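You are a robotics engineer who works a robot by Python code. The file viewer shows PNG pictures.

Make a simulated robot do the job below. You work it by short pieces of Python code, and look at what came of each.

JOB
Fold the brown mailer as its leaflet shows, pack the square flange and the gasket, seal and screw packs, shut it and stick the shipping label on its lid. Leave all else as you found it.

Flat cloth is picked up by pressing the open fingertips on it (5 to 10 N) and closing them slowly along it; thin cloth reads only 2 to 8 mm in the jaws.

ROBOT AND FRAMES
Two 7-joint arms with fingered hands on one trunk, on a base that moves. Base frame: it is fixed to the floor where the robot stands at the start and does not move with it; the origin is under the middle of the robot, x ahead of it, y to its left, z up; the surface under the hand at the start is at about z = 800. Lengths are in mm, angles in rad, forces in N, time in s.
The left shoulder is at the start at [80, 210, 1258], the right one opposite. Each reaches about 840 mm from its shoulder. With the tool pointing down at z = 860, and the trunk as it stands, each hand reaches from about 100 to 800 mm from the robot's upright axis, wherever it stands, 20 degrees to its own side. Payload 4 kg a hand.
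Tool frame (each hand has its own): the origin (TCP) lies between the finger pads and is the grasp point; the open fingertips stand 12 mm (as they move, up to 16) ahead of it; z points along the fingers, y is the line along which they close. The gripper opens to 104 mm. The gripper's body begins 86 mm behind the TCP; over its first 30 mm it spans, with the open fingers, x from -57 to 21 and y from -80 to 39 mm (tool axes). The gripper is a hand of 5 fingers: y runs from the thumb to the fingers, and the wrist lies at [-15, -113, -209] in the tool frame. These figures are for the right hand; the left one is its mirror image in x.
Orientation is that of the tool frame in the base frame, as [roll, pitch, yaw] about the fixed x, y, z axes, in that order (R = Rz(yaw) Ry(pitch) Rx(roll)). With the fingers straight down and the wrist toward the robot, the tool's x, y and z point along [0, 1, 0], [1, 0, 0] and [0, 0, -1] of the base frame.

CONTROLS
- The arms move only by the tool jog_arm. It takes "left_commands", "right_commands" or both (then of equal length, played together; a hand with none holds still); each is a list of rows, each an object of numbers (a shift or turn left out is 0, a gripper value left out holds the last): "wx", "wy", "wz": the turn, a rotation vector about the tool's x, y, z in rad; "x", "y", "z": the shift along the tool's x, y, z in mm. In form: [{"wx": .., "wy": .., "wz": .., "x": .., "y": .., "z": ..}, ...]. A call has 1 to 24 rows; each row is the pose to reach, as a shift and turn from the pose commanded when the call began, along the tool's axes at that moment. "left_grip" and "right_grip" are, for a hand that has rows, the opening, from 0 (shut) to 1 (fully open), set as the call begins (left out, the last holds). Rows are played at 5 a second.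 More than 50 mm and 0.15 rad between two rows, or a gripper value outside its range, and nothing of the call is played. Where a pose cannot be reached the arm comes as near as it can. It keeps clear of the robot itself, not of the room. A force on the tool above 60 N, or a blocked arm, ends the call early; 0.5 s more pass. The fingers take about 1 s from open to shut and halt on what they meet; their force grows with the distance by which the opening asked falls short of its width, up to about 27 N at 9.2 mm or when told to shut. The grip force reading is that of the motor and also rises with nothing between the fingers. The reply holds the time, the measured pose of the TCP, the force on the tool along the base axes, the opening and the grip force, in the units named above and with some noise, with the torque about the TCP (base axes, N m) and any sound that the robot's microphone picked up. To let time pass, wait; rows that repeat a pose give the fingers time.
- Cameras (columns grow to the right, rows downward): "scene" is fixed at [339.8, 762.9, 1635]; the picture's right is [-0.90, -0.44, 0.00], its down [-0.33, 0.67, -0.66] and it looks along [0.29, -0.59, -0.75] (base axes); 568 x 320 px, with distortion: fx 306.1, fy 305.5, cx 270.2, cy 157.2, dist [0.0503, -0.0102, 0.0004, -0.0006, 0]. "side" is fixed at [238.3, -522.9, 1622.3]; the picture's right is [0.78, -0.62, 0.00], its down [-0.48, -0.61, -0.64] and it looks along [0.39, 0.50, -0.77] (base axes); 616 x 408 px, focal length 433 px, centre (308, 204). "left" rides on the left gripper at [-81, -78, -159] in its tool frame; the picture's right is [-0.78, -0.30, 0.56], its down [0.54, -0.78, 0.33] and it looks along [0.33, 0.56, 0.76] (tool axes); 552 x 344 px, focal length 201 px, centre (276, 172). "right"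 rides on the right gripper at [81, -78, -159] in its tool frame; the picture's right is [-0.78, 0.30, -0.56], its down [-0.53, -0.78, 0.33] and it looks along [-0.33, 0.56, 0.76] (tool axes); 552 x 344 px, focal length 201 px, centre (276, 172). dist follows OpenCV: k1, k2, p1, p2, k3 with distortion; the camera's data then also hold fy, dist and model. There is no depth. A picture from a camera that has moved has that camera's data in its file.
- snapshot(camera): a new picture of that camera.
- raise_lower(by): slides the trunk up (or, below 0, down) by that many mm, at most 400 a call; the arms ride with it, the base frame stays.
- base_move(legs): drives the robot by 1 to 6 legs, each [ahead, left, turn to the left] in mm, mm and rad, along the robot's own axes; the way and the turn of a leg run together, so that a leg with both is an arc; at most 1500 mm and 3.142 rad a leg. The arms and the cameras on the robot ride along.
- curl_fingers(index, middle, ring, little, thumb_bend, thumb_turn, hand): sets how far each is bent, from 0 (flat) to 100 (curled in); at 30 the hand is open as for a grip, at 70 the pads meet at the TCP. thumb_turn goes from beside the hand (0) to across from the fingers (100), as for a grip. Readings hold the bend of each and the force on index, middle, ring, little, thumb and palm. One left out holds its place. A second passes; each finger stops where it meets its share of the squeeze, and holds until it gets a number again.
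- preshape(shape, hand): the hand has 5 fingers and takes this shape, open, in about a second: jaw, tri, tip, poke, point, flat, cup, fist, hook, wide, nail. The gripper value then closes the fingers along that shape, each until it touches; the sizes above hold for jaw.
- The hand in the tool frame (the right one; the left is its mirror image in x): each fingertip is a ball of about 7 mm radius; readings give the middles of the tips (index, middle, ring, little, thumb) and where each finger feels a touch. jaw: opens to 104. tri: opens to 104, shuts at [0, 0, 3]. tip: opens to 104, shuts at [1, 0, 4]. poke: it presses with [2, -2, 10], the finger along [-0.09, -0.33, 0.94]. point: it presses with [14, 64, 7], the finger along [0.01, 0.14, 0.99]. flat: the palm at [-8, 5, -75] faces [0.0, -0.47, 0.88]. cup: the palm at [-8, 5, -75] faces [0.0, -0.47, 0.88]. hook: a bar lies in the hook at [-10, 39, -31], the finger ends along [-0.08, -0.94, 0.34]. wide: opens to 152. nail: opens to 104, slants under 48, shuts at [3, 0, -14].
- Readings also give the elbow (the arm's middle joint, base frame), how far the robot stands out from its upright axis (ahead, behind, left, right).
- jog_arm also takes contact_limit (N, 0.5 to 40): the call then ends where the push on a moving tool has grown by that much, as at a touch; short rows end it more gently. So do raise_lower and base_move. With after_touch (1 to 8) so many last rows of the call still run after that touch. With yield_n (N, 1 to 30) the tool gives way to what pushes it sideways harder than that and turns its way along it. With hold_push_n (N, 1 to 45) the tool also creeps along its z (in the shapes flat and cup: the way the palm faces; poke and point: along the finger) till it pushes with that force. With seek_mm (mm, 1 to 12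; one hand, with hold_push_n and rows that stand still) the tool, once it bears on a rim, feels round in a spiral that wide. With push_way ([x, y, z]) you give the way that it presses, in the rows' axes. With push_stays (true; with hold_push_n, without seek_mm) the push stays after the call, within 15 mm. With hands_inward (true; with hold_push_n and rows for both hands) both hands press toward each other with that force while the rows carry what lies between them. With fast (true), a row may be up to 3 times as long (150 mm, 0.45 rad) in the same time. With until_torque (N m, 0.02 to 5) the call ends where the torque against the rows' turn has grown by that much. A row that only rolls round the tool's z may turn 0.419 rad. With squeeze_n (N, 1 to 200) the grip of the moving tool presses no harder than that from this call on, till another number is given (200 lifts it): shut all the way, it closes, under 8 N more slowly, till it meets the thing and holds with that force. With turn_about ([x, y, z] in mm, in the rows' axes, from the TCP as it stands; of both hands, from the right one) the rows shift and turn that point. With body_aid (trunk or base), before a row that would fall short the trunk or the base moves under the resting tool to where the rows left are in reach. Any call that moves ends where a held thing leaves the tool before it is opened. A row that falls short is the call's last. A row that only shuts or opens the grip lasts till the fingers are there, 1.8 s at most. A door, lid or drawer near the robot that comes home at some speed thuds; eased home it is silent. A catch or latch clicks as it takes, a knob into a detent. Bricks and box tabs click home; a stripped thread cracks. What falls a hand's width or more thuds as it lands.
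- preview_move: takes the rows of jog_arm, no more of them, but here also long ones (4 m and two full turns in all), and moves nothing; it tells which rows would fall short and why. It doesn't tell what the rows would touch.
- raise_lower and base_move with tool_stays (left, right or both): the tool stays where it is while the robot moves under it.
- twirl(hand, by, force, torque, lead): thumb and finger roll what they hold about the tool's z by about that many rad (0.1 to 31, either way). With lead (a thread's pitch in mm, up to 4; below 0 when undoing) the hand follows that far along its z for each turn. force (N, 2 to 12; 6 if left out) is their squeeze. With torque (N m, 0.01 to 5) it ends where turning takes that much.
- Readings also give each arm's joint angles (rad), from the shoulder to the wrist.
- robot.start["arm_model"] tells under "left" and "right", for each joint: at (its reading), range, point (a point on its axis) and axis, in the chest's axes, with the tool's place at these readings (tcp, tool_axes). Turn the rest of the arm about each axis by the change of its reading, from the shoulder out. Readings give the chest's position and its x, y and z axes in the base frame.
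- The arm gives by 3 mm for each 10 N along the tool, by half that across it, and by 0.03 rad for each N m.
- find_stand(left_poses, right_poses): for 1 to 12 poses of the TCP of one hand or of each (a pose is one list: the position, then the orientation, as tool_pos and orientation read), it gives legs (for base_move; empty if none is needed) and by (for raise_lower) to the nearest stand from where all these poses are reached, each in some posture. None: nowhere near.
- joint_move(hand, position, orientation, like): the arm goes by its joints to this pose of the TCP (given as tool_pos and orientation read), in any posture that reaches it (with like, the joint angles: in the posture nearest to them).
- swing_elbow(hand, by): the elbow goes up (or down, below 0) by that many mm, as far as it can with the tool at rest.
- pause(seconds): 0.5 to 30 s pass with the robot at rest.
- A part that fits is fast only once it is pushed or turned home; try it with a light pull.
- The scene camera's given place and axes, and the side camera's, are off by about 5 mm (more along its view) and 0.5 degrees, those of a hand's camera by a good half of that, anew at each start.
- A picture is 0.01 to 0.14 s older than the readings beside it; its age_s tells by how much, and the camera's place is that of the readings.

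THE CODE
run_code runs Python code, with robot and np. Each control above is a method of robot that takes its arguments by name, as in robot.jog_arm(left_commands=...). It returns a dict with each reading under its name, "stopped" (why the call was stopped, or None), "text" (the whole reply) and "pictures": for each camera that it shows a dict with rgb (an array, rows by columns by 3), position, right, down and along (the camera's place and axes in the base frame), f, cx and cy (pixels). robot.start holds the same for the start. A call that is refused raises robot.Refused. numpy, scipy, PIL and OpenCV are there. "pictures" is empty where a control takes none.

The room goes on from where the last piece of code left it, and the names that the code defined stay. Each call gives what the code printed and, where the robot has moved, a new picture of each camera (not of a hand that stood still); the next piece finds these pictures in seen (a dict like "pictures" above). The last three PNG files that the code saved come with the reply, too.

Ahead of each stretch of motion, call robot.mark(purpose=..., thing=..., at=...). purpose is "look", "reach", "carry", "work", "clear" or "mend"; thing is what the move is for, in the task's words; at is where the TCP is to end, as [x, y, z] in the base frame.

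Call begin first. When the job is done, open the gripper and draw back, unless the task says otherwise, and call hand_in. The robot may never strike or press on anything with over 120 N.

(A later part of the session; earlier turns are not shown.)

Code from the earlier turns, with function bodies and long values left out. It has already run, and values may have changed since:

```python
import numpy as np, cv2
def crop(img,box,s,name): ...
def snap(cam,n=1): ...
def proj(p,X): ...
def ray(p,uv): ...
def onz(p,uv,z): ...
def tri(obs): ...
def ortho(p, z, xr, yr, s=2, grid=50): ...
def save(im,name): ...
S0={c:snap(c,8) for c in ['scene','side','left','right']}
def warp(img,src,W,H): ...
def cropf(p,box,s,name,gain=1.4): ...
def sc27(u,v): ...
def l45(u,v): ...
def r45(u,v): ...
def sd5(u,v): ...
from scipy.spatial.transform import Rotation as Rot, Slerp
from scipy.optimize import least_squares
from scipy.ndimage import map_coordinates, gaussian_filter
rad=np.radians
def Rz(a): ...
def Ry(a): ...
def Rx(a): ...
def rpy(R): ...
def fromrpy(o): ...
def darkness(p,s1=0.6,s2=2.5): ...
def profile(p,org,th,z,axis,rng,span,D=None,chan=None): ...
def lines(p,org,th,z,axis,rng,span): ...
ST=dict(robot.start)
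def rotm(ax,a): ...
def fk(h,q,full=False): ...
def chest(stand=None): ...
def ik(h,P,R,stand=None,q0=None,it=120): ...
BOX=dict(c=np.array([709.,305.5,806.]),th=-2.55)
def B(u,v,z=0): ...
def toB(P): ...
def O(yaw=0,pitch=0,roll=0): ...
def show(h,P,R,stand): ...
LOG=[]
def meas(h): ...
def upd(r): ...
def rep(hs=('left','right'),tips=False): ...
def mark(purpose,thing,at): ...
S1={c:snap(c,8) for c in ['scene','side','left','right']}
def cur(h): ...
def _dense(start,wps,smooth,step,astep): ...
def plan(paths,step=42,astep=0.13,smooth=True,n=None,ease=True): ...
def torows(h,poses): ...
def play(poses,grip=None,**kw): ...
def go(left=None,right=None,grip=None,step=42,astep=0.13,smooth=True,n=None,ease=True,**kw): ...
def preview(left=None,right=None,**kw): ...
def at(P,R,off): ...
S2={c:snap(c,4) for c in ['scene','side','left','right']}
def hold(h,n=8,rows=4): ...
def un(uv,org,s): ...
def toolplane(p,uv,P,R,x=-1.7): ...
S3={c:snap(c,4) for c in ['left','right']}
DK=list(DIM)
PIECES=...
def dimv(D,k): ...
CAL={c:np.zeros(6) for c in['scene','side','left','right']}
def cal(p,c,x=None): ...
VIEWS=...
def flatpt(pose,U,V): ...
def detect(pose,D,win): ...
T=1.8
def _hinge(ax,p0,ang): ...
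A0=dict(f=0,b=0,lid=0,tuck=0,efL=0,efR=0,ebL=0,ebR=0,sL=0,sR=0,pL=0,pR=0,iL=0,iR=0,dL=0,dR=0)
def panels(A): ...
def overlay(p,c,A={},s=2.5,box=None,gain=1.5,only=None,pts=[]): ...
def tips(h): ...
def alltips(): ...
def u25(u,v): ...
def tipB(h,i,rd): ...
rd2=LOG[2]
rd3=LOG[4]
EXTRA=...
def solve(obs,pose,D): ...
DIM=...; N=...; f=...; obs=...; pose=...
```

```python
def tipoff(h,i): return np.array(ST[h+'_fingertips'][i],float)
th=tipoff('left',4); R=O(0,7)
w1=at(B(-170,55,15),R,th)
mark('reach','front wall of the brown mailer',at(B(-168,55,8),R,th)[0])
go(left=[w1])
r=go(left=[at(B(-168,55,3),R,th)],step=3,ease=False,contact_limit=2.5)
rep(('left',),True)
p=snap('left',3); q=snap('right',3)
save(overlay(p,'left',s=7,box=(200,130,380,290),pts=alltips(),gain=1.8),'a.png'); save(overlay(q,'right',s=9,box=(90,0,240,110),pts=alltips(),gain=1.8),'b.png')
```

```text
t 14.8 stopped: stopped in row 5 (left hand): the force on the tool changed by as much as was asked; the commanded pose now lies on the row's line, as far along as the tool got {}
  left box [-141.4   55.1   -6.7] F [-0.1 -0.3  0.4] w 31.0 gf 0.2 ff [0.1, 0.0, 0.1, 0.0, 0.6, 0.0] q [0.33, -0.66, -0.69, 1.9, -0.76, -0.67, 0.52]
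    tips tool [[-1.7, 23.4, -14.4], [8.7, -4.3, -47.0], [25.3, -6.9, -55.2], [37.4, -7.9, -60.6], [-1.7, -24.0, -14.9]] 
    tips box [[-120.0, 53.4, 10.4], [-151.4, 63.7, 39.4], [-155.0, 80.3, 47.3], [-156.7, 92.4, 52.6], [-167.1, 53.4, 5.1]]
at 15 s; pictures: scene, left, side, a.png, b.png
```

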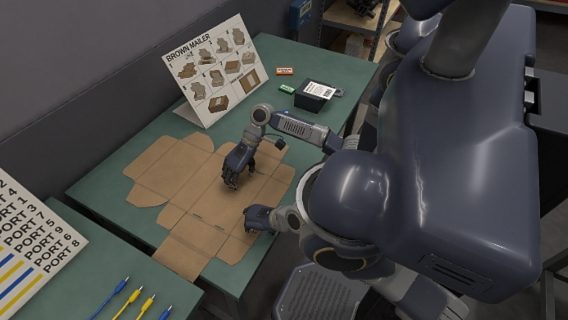

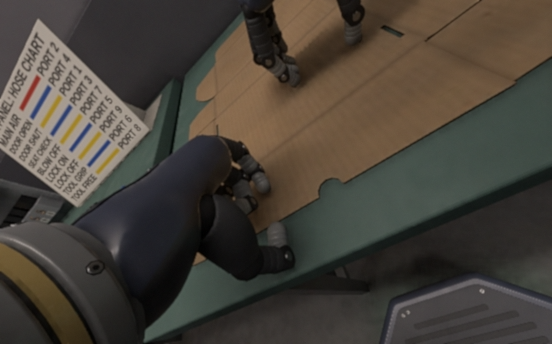

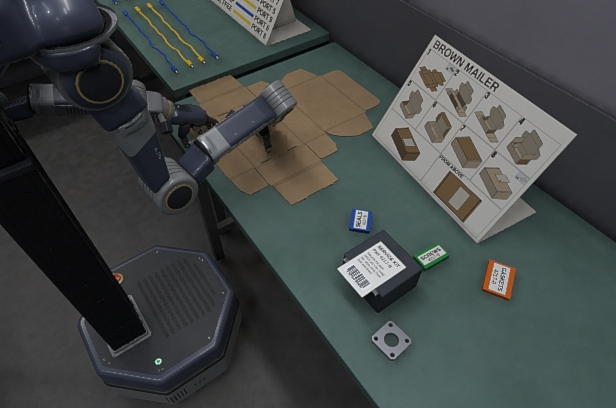

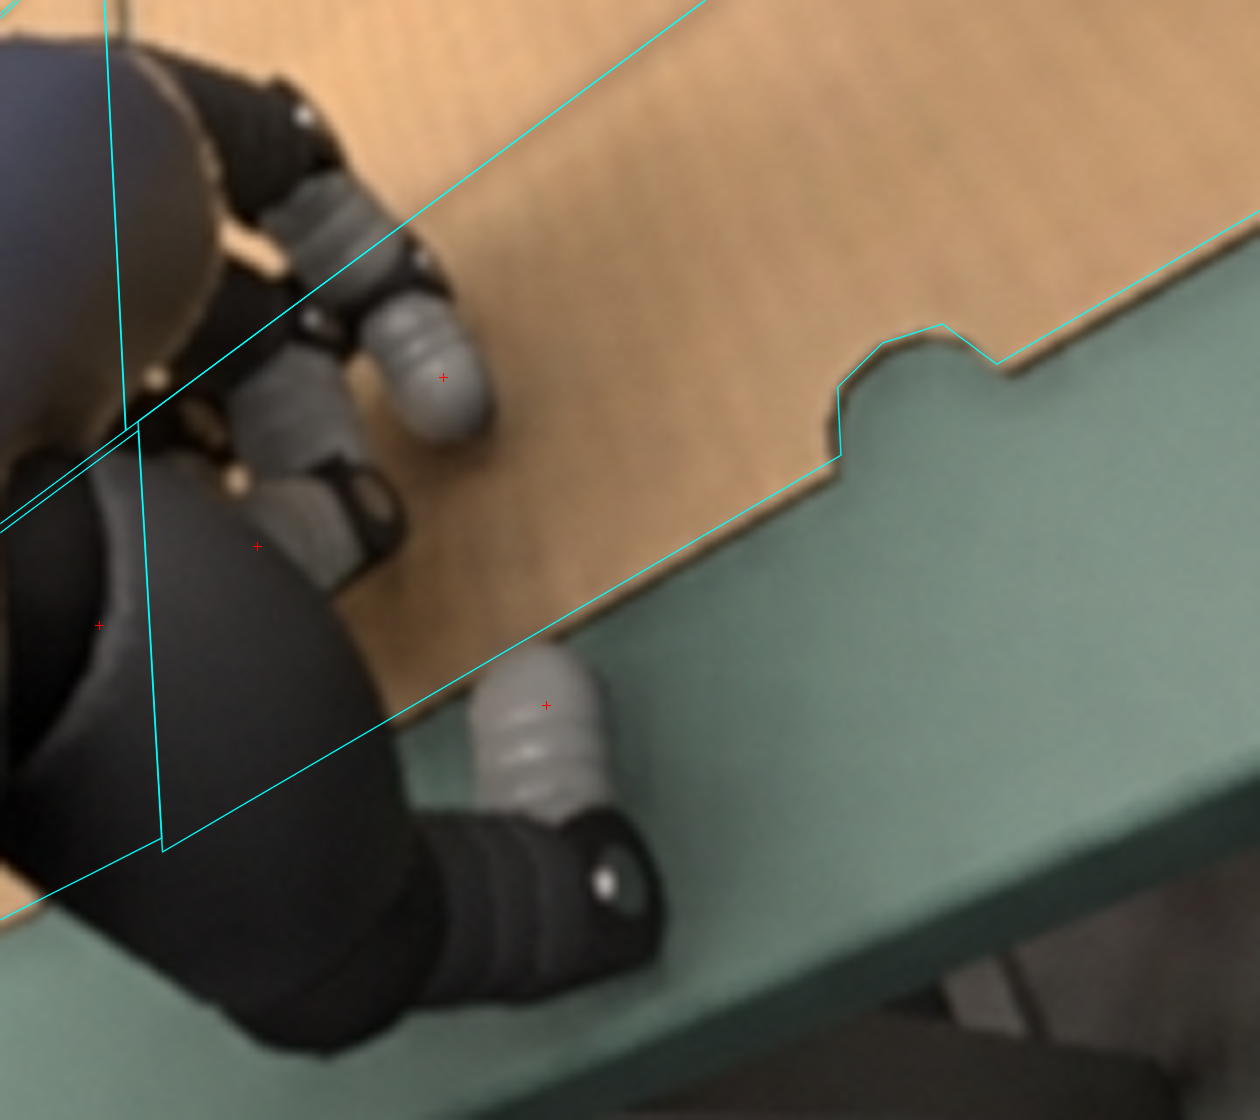

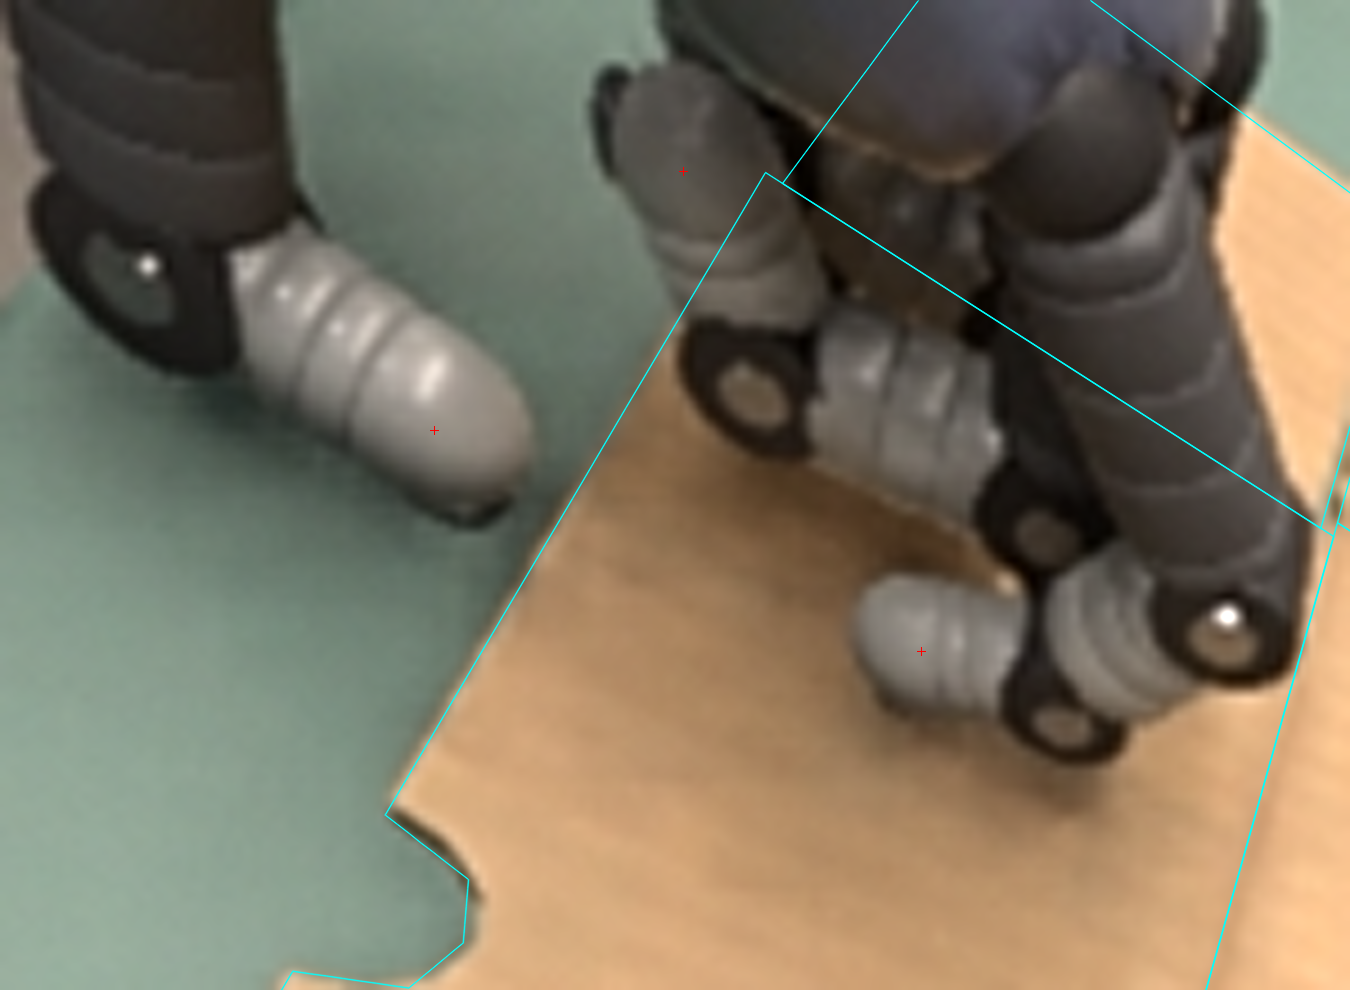

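```python
BOX['c'][2]=800.0
P,R=meas('left'); fw=Rz(BOX['th'])@np.array([1,0,0.])
mark('work','front wall of the brown mailer',P+fw*7)
poses=[(P,R),(P,R)]+[(P+fw*d,R) for d in(1.5,3,4.5,6,7,7)]
r=play({'left':poses},hold_push_n=2.5,push_way=[float(x) for x in R.T@np.array([0,0,-1.])])
rep(tips=True)
p=snap('left',3); q=snap('right',3)
save(overlay(p,'left',A=None,s=7,box=(200,130,380,290),pts=alltips(),gain=1.8),'a.png'); save(overlay(q,'right',A=None,s=12,box=(100,10,200,100),pts=alltips(),gain=1.8),'b.png')
```

```text
t 16.9 stopped: None {}
  left box [-135.6   55.1   -3.8] F [-3.2  0.   2.1] w 31.8 gf 0.1 ff [0.0, 0.0, 0.0, 0.0, 5.3, 0.0] q [0.34, -0.63, -0.7, 1.89, -0.74, -0.69, 0.5]
    tips tool [[-1.7, 23.4, -14.4], [8.7, -4.3, -47.0], [25.3, -6.9, -55.2], [37.4, -7.9, -60.6], [-2.2, -25.5, -14.7]] 
    tips box [[-114.1, 53.4, 13.3], [-145.5, 63.7, 42.4], [-149.1, 80.3, 50.2], [-150.8, 92.4, 55.5], [-162.7, 52.9, 7.7]]
  right box [-12.5 -58.6  14.5] F [-0.6 -0.7 11.1] w 60.3 gf 6.8 ff [0.0, 4.2, 0.0, 0.0, 5.2, 0.0] q [-0.05, 0.24, -0.06, 1.47, 0.61, -1.46, -1.18]
    tips tool [[6.1, 35.8, 4.4], [-11.2, 35.5, 4.4], [-26.8, 37.0, 0.0], [-43.1, 37.6, -12.2], [1.1, -39.1, 3.4]] 
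    tips box [[-9.2, -22.4, 10.3], [7.4, -27.2, 10.4], [22.9, -29.7, 14.9], [38.7, -33.4, 27.2], [-23.6, -96.1, 10.9]]
at 17 s; pictures: scene, right, left, side, a.png, b.png
```

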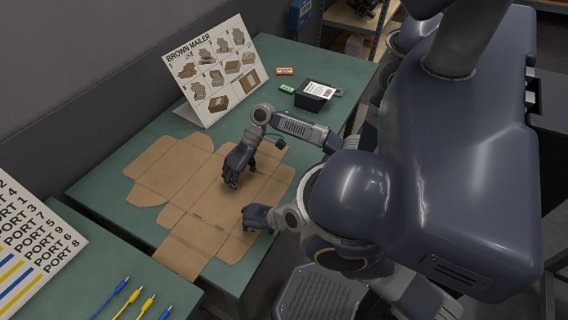

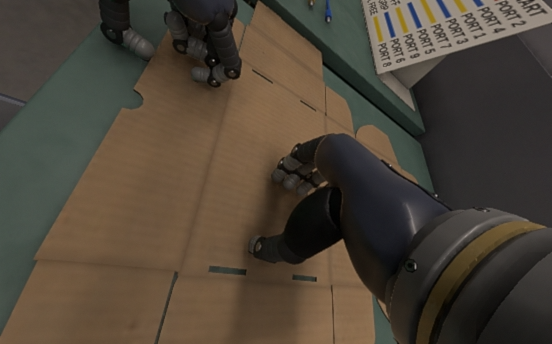

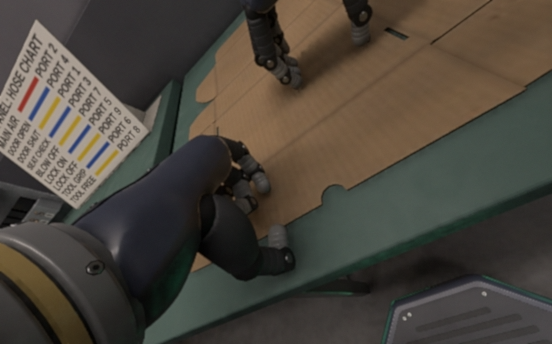

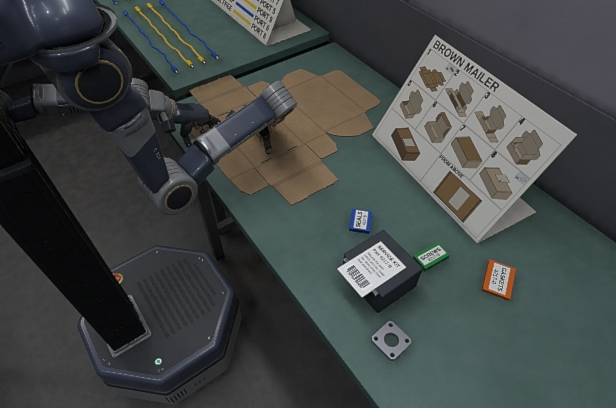

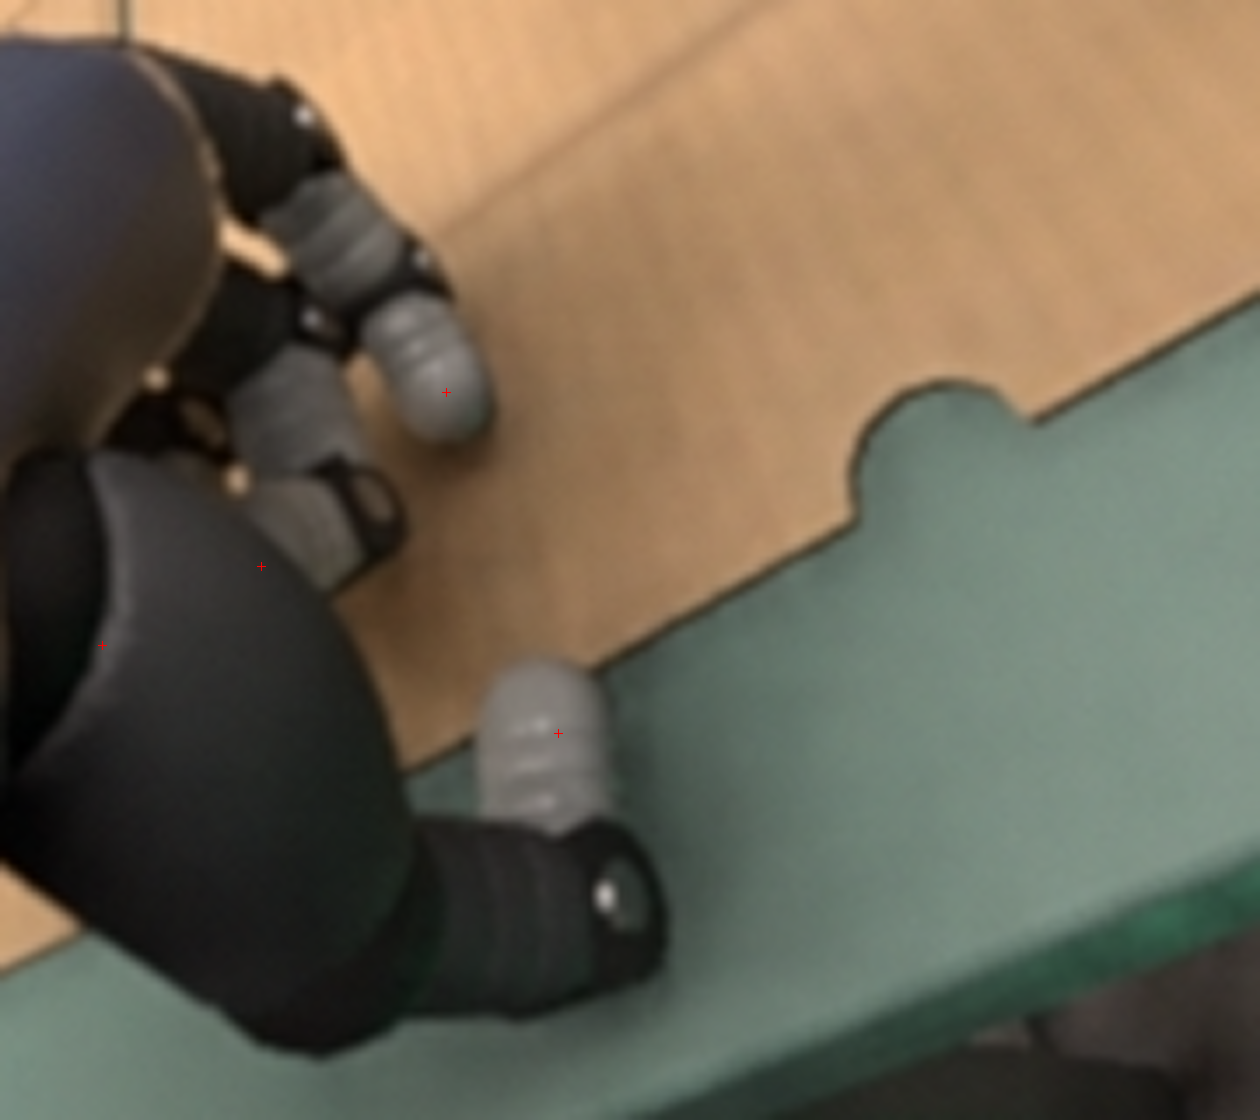

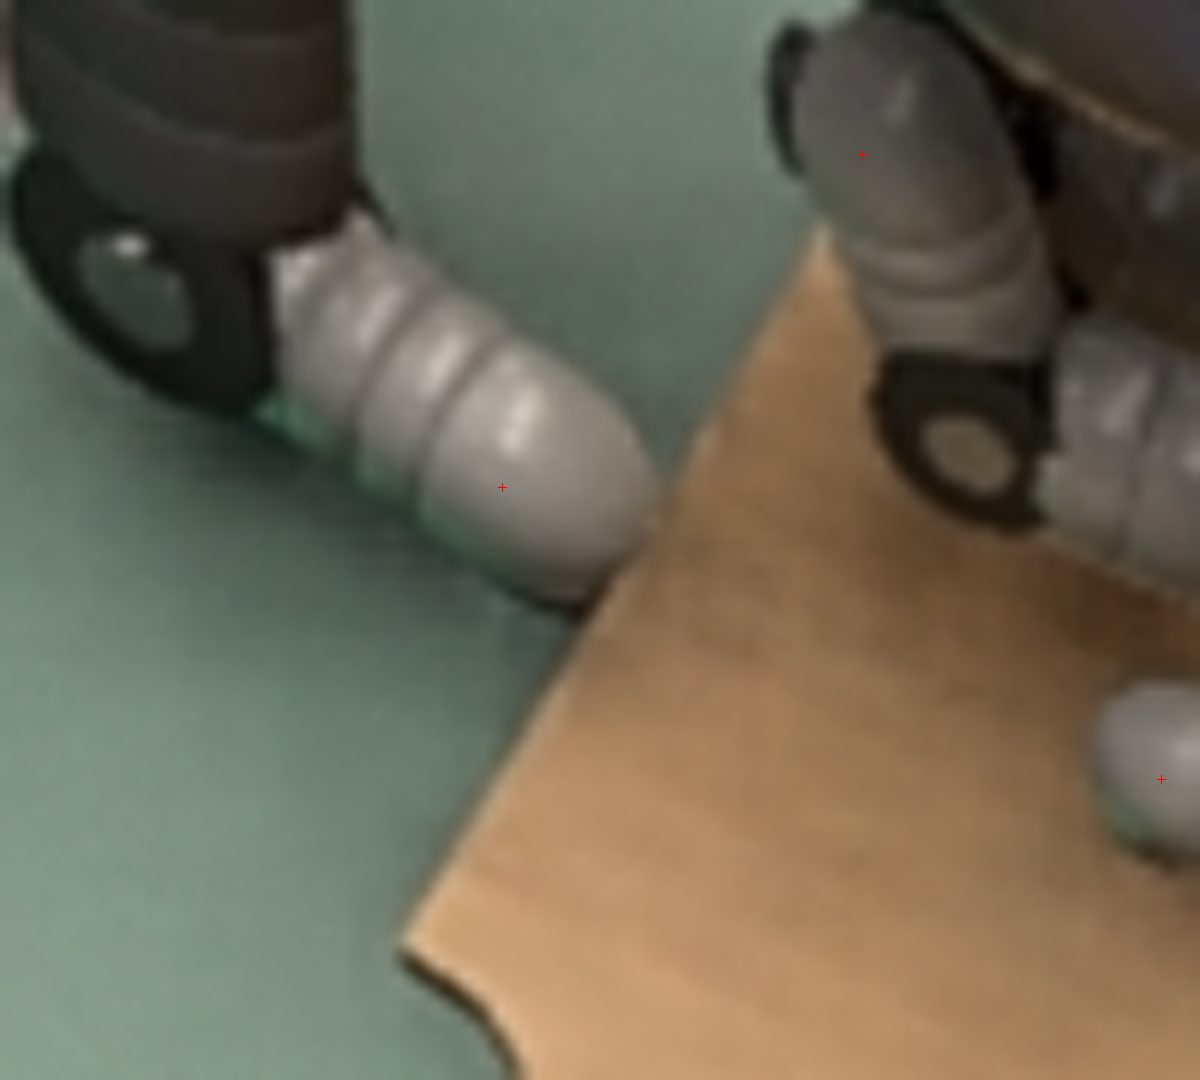

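```python
def arcposes(h,hinge_pt,axis,contact,angs,follow=0.5,dr=None):
    "contact point (box frame) goes round the hinge; the tool turns by follow*angle about the same axis"
    P,R=cur(h); Rb=Rz(BOX['th']); ax=Rb@np.array(axis,float); H=B(*hinge_pt); C=B(*contact); off=R.T@(C-P)
    v=C-H; along=ax*(v@ax); v=v-along; out=[]
    for i,a in enumerate(angs):
        k=1+(0 if dr is None else dr[i])/np.linalg.norm(v)
        Ci=H+along+rotm(ax,rad(a))@v*k; Ri=rotm(ax,rad(a*follow))@R; out.append((Ci-Ri@off,Ri))
    return out
angs=[1.5,4,8,13,19,25,31,35]
poses=arcposes('left',(-79.1,0,1),(0,1,0),(-157,53,1),angs,0.4,dr=[-.7,-1,-1,-1,-1,-1,-1,-1])
mark('work','front wall of the brown mailer',poses[-1][0])
r=play({'left':poses}); rep(tips=True)
p=snap('left',3); q=snap('right',3)
save(overlay(p,'left',A=dict(f=35),s=2.5,pts=alltips(),gain=1.6),'a.png'); save(overlay(q,'right',A=dict(f=35),s=2.5,pts=alltips(),gain=1.6),'b.png')
```

```text
t 19.0 stopped: None {}
  left box [-121.1   56.9   34.3] F [ 0.2 -0.3 -1.2] w 31.2 gf 0.0 ff [0.0, 0.1, 0.0, 0.0, 0.0, 0.0] q [0.49, -0.34, -0.96, 1.98, -0.47, -1.27, 0.37]
    tips tool [[-1.7, 23.4, -14.4], [8.7, -4.3, -47.0], [25.3, -6.9, -55.2], [37.4, -7.9, -60.6], [-1.8, -23.7, -14.7]] 
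    tips box [[-96.1, 55.3, 45.7], [-119.5, 65.7, 81.5], [-121.1, 82.3, 89.9], [-121.4, 94.4, 95.3], [-142.8, 55.1, 51.9]]
  right box [-10.6 -58.5  14.9] F [0.8 2.4 8.6] w 53.1 gf 0.4 ff [0.2, 0.6, 0.1, 0.1, 6.8, 0.0] q [-0.05, 0.24, -0.06, 1.47, 0.61, -1.46, -1.18]
    tips tool [[5.8, 35.4, 3.7], [-10.2, 34.6, 4.7], [-26.8, 37.0, 0.0], [-43.1, 37.6, -12.2], [0.9, -32.1, 2.5]] 
    tips box [[-7.2, -22.8, 11.3], [8.1, -27.6, 10.4], [24.7, -29.6, 15.2], [40.5, -33.2, 27.5], [-19.7, -89.3, 12.3]]
at 19 s; pictures: scene, right, left, side, a.png, b.png
```

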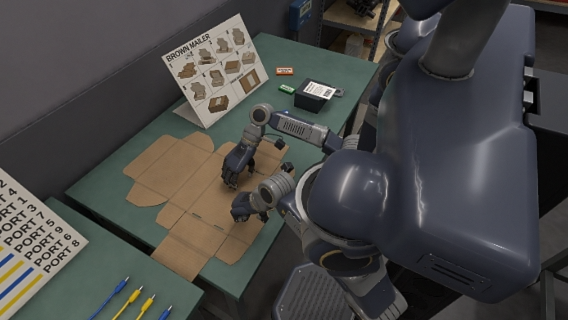

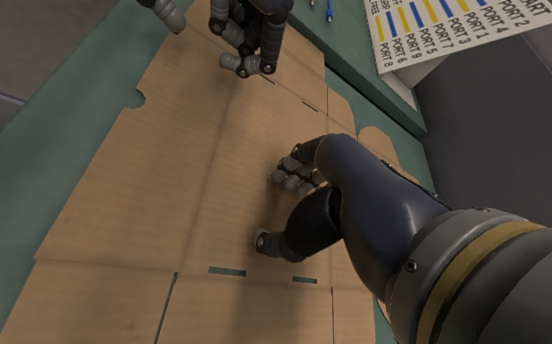

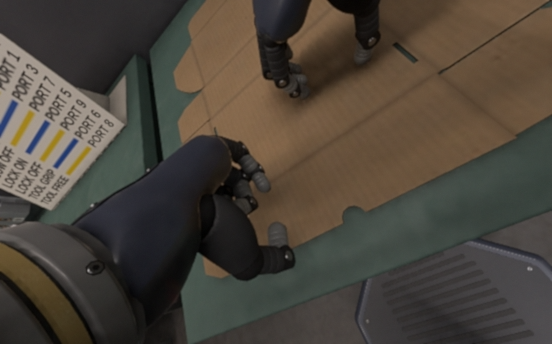

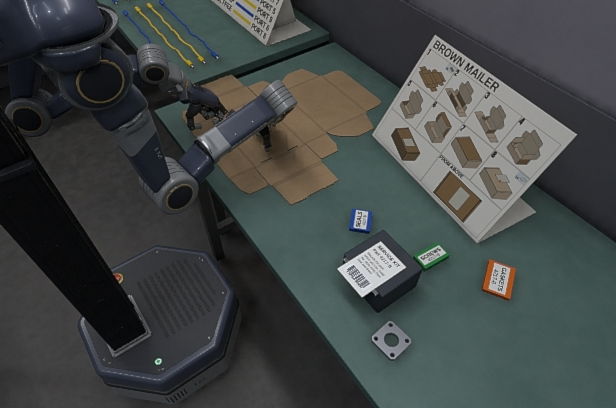

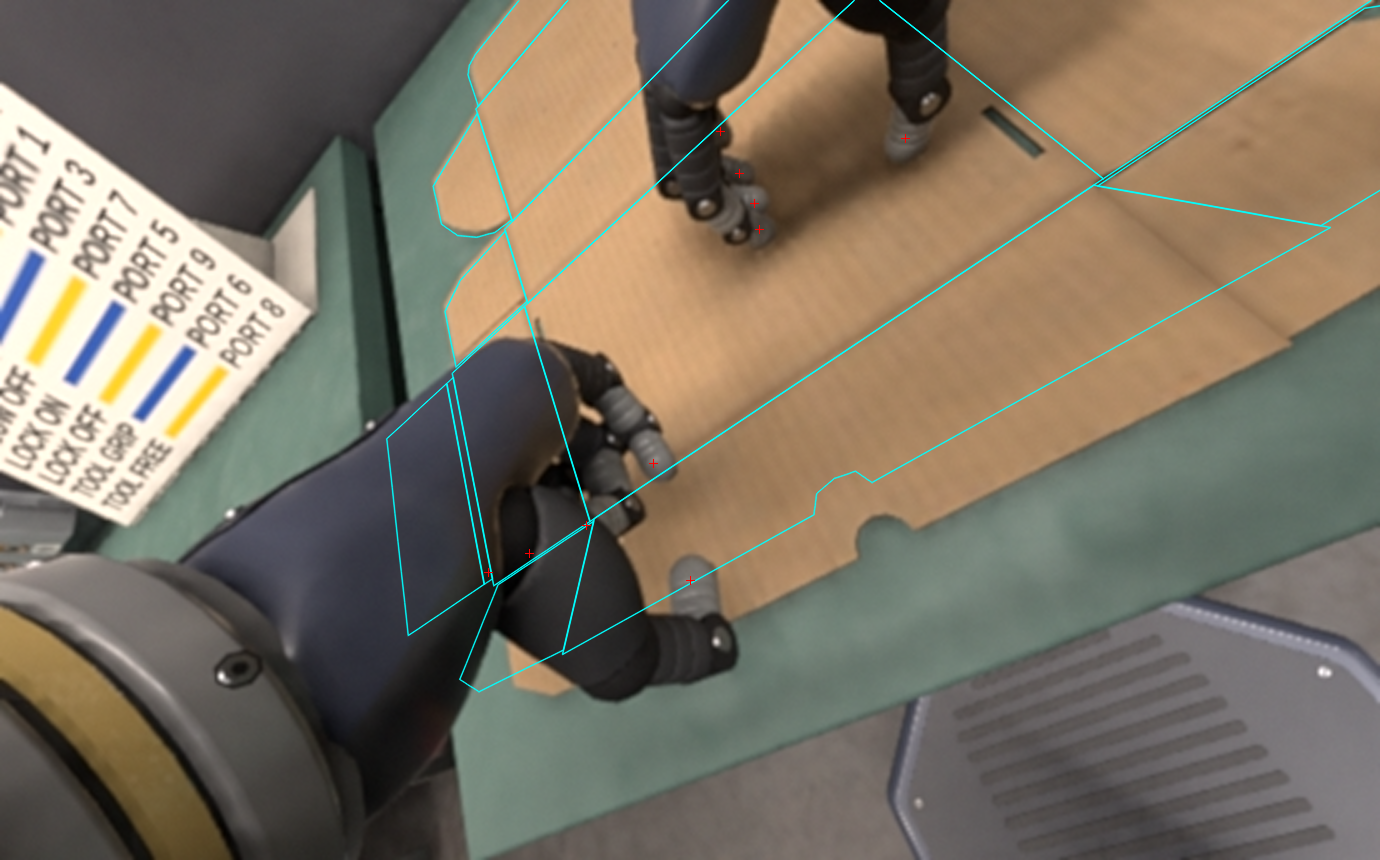

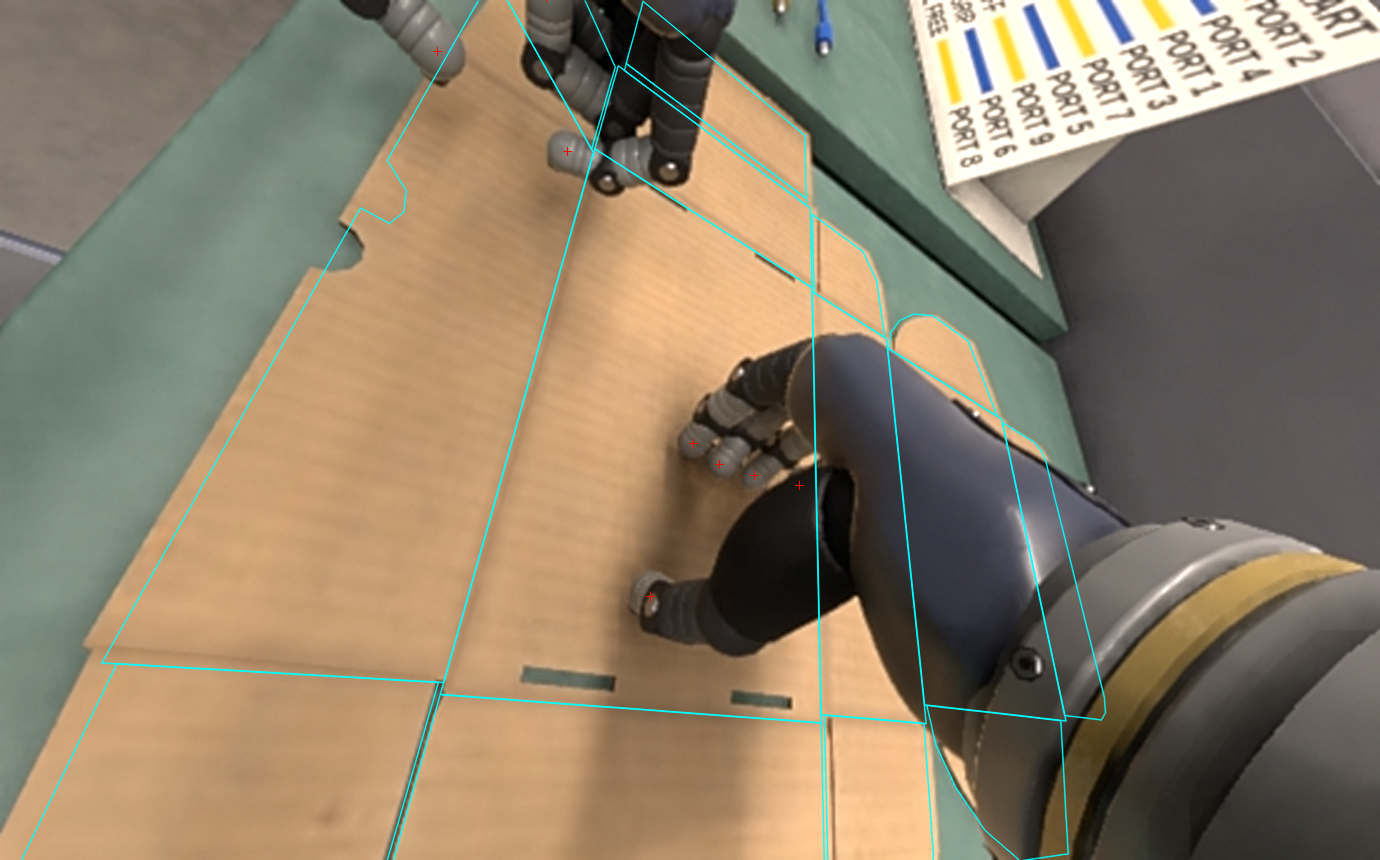

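```python
p=snap('left',8); q=snap('right',8)
save(overlay(q,'right',A=None,s=14,box=(125,0,215,70),gain=2.0),'a.png')
save(overlay(p,'left',A=None,s=14,box=(240,160,320,240),gain=2.0),'b.png')
save(overlay(p,'left',A=None,s=11,box=(265,20,390,110),gain=2.4),'c.png')
P,R=meas('left')
for c,pp,uv in (('left',p,un((622,895),(200,130),7)),):
    for x in(-8,-10,-12): print(toolplane(cal(pp,c),uv,P,R,x))
print('cam right in left tool',R.T@(q['position']-P))
```

```text
[ -8.  -46.7 -18.9]
[-10.  -47.4 -22.5]
[-12.  -48.2 -26.1]
cam right in left tool [-170.9   -6.7 -139. ]
at 19 s; pictures: a.png, b.png, c.png
```

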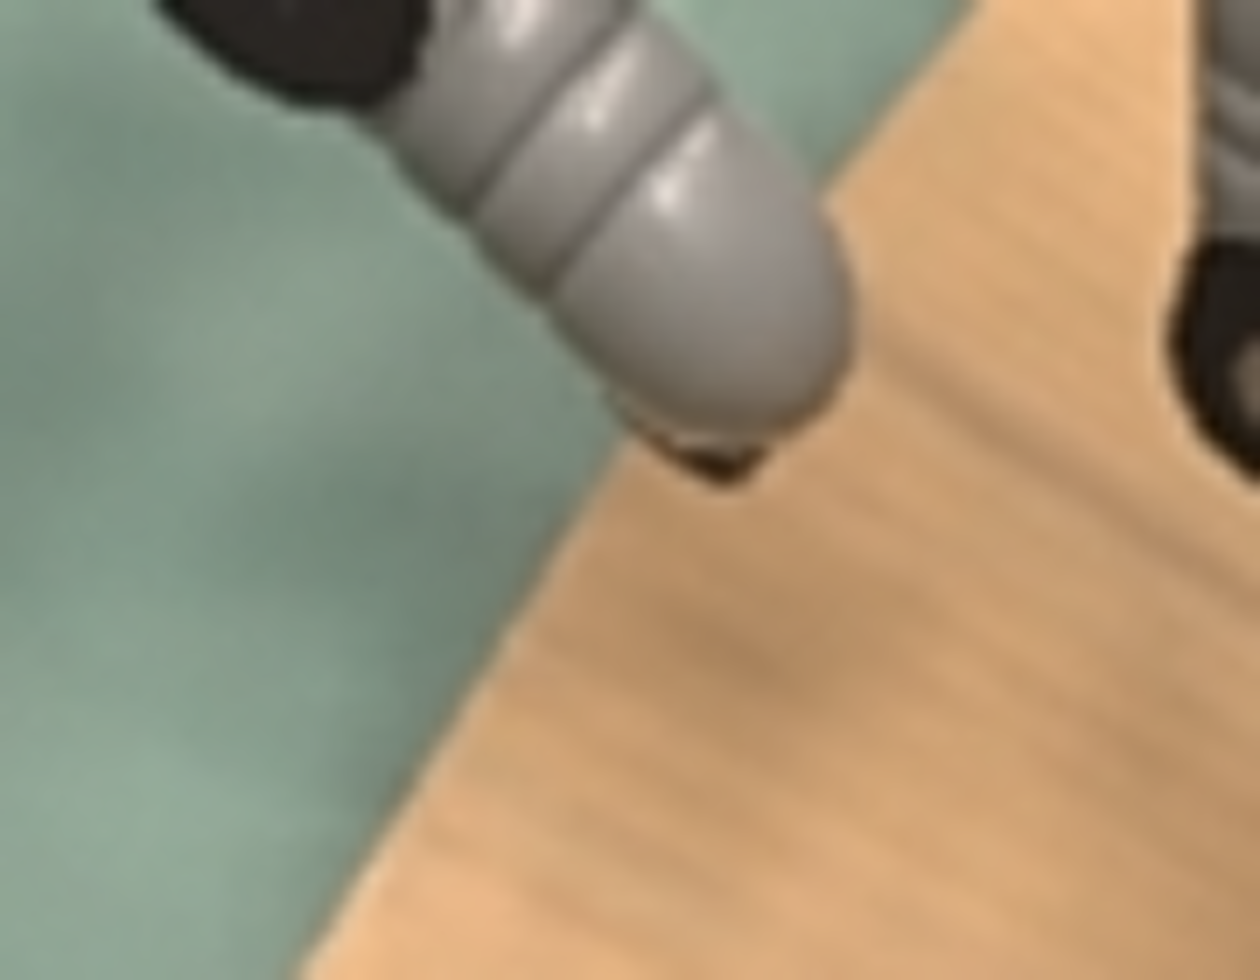

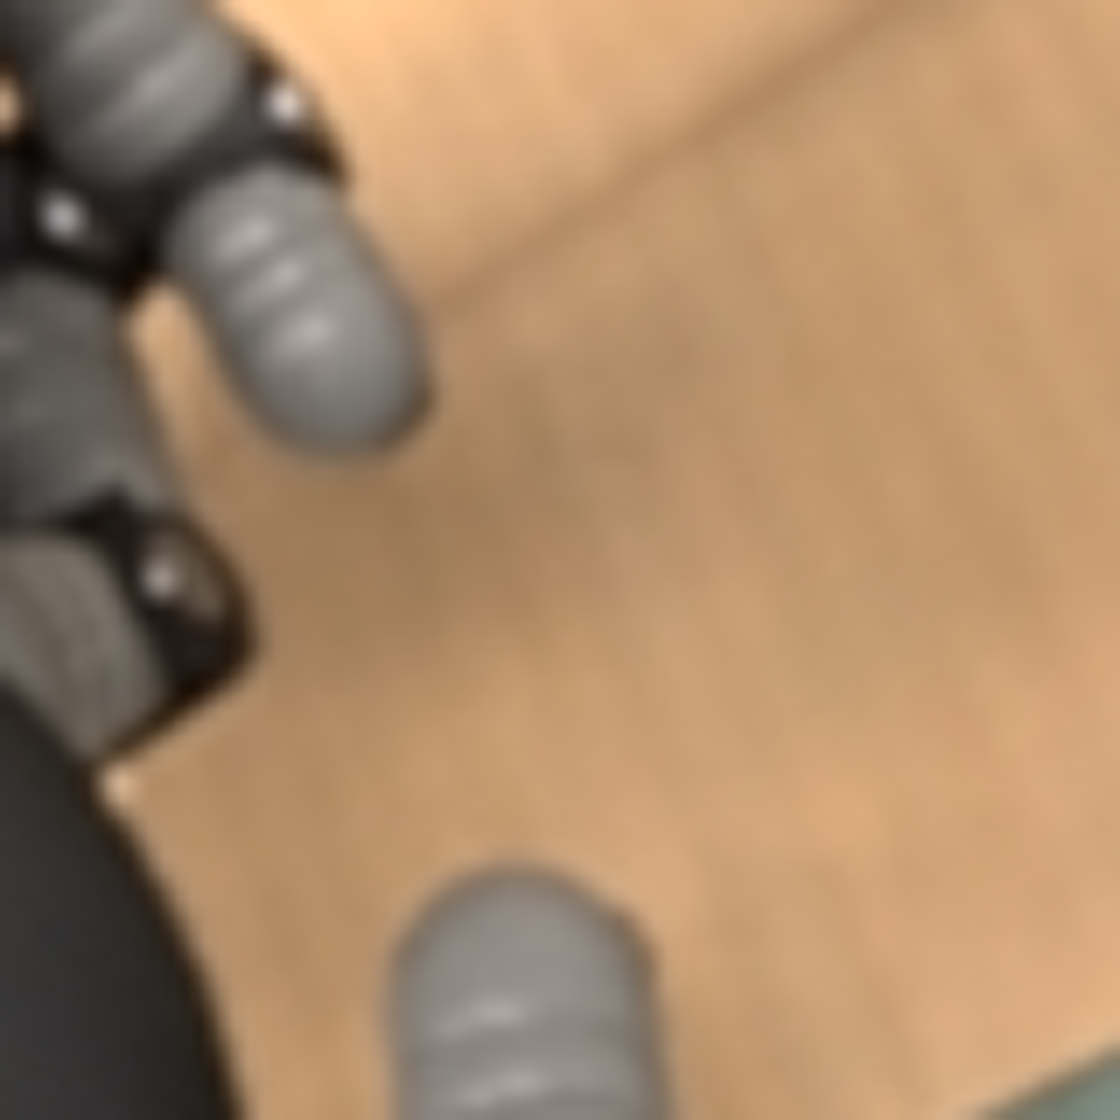

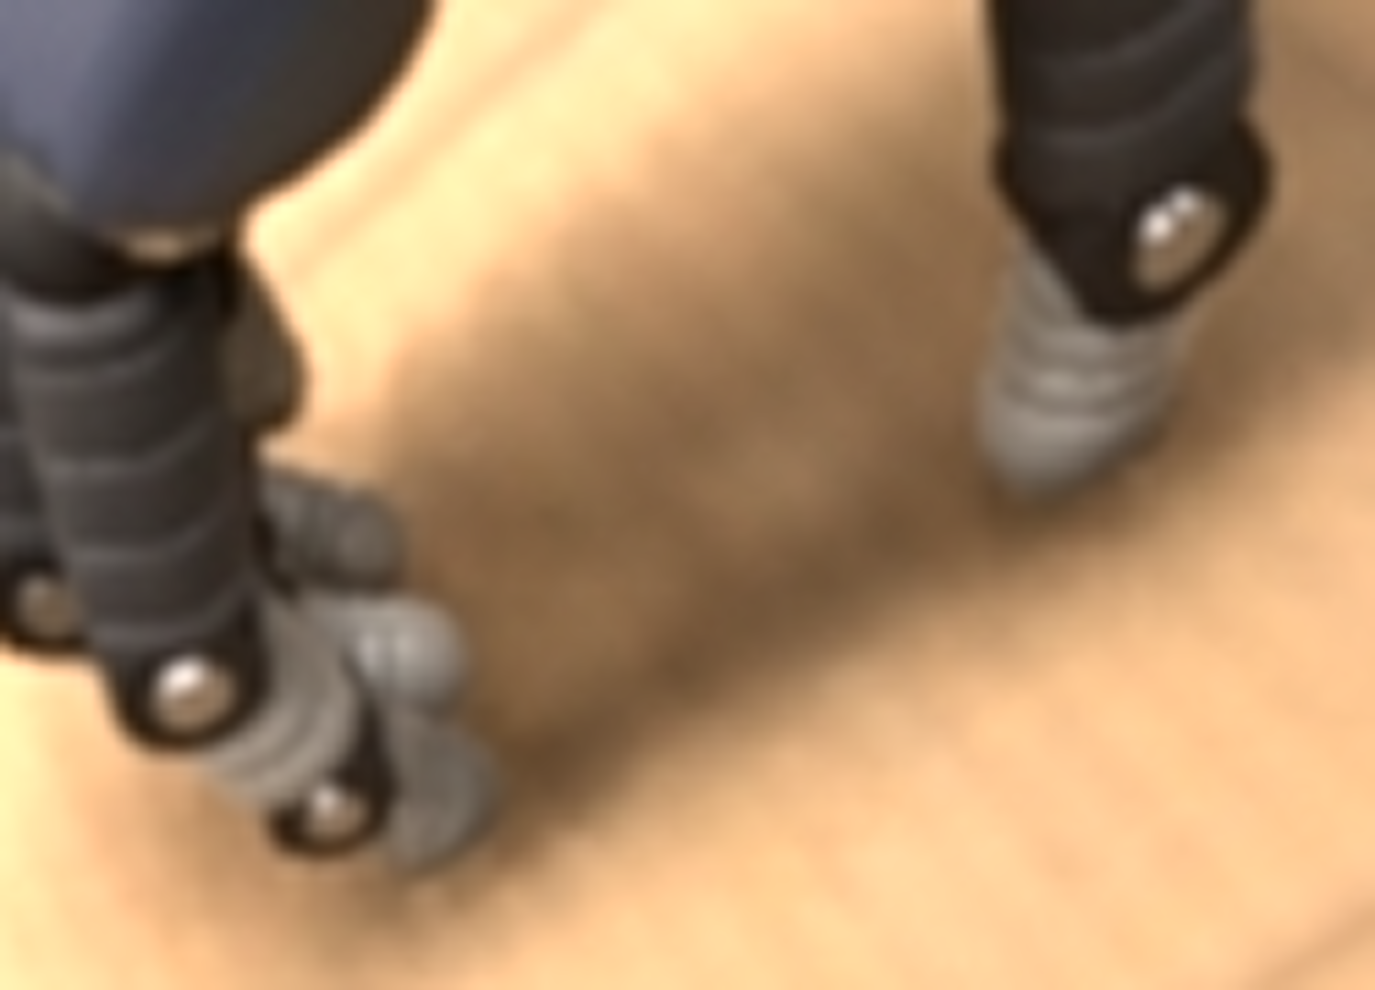

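```python
mark('mend','front wall of the brown mailer',B(-145,55,0))
r=upd(robot.curl_fingers(index=88,hand='left')); rep(('left',),True)
th=tipoff('left',4); R=O(0,-7)
go(left=[at(B(-166,54,22),R,th),at(B(-168,54,12),R,th)],step=25)
r=go(left=[at(B(-168,54,4),R,th)],step=2.5,ease=False,contact_limit=2.5)
rep(('left',),True)
q=snap('right',4)
save(overlay(q,'right',A=None,s=12,box=(100,10,200,100),pts=alltips(),gain=1.8),'b.png')
```

```text
t 20.3 stopped: None {}
  left box [-120.8   56.6   34.1] F [-0.1 -0.4 -0.2] w 4.4 gf 0.1 ff [0.0, 0.1, 0.0, 0.1, 0.0, 0.0] q [0.5, -0.34, -0.96, 1.98, -0.47, -1.27, 0.37]
    tips tool [[-4.7, -7.9, -26.1], [8.7, -4.3, -47.0], [25.3, -6.9, -55.2], [37.4, -7.9, -60.6], [-1.7, -24.3, -14.5]] 
    tips box [[-125.4, 52.0, 61.0], [-119.3, 65.4, 81.3], [-120.9, 82.0, 89.7], [-121.2, 94.2, 95.1], [-143.1, 54.9, 51.5]]
t 22.9 stopped: stopped in row 4 (left hand): the force on the tool changed by as much as was asked; the commanded pose now lies on the row's line, as far along as the tool got {}
  left box [-144.5   55.6   -9.7] F [-0.4  0.1  0.7] w 4.4 gf 0.0 ff [0.1, 0.1, 0.0, 0.0, 0.3, 0.0] q [0.41, -0.48, -0.8, 1.9, -0.52, -1.06, 0.37]
    tips tool [[-4.6, -15.8, -34.0], [8.7, -4.3, -47.0], [25.3, -6.9, -55.2], [37.4, -7.9, -60.6], [-1.7, -24.3, -14.5]] 
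    tips box [[-155.9, 51.0, 26.0], [-142.8, 64.4, 37.5], [-144.4, 81.0, 45.9], [-144.7, 93.1, 51.3], [-166.7, 53.9, 7.7]]
at 23 s; pictures: scene, left, side, b.png
```

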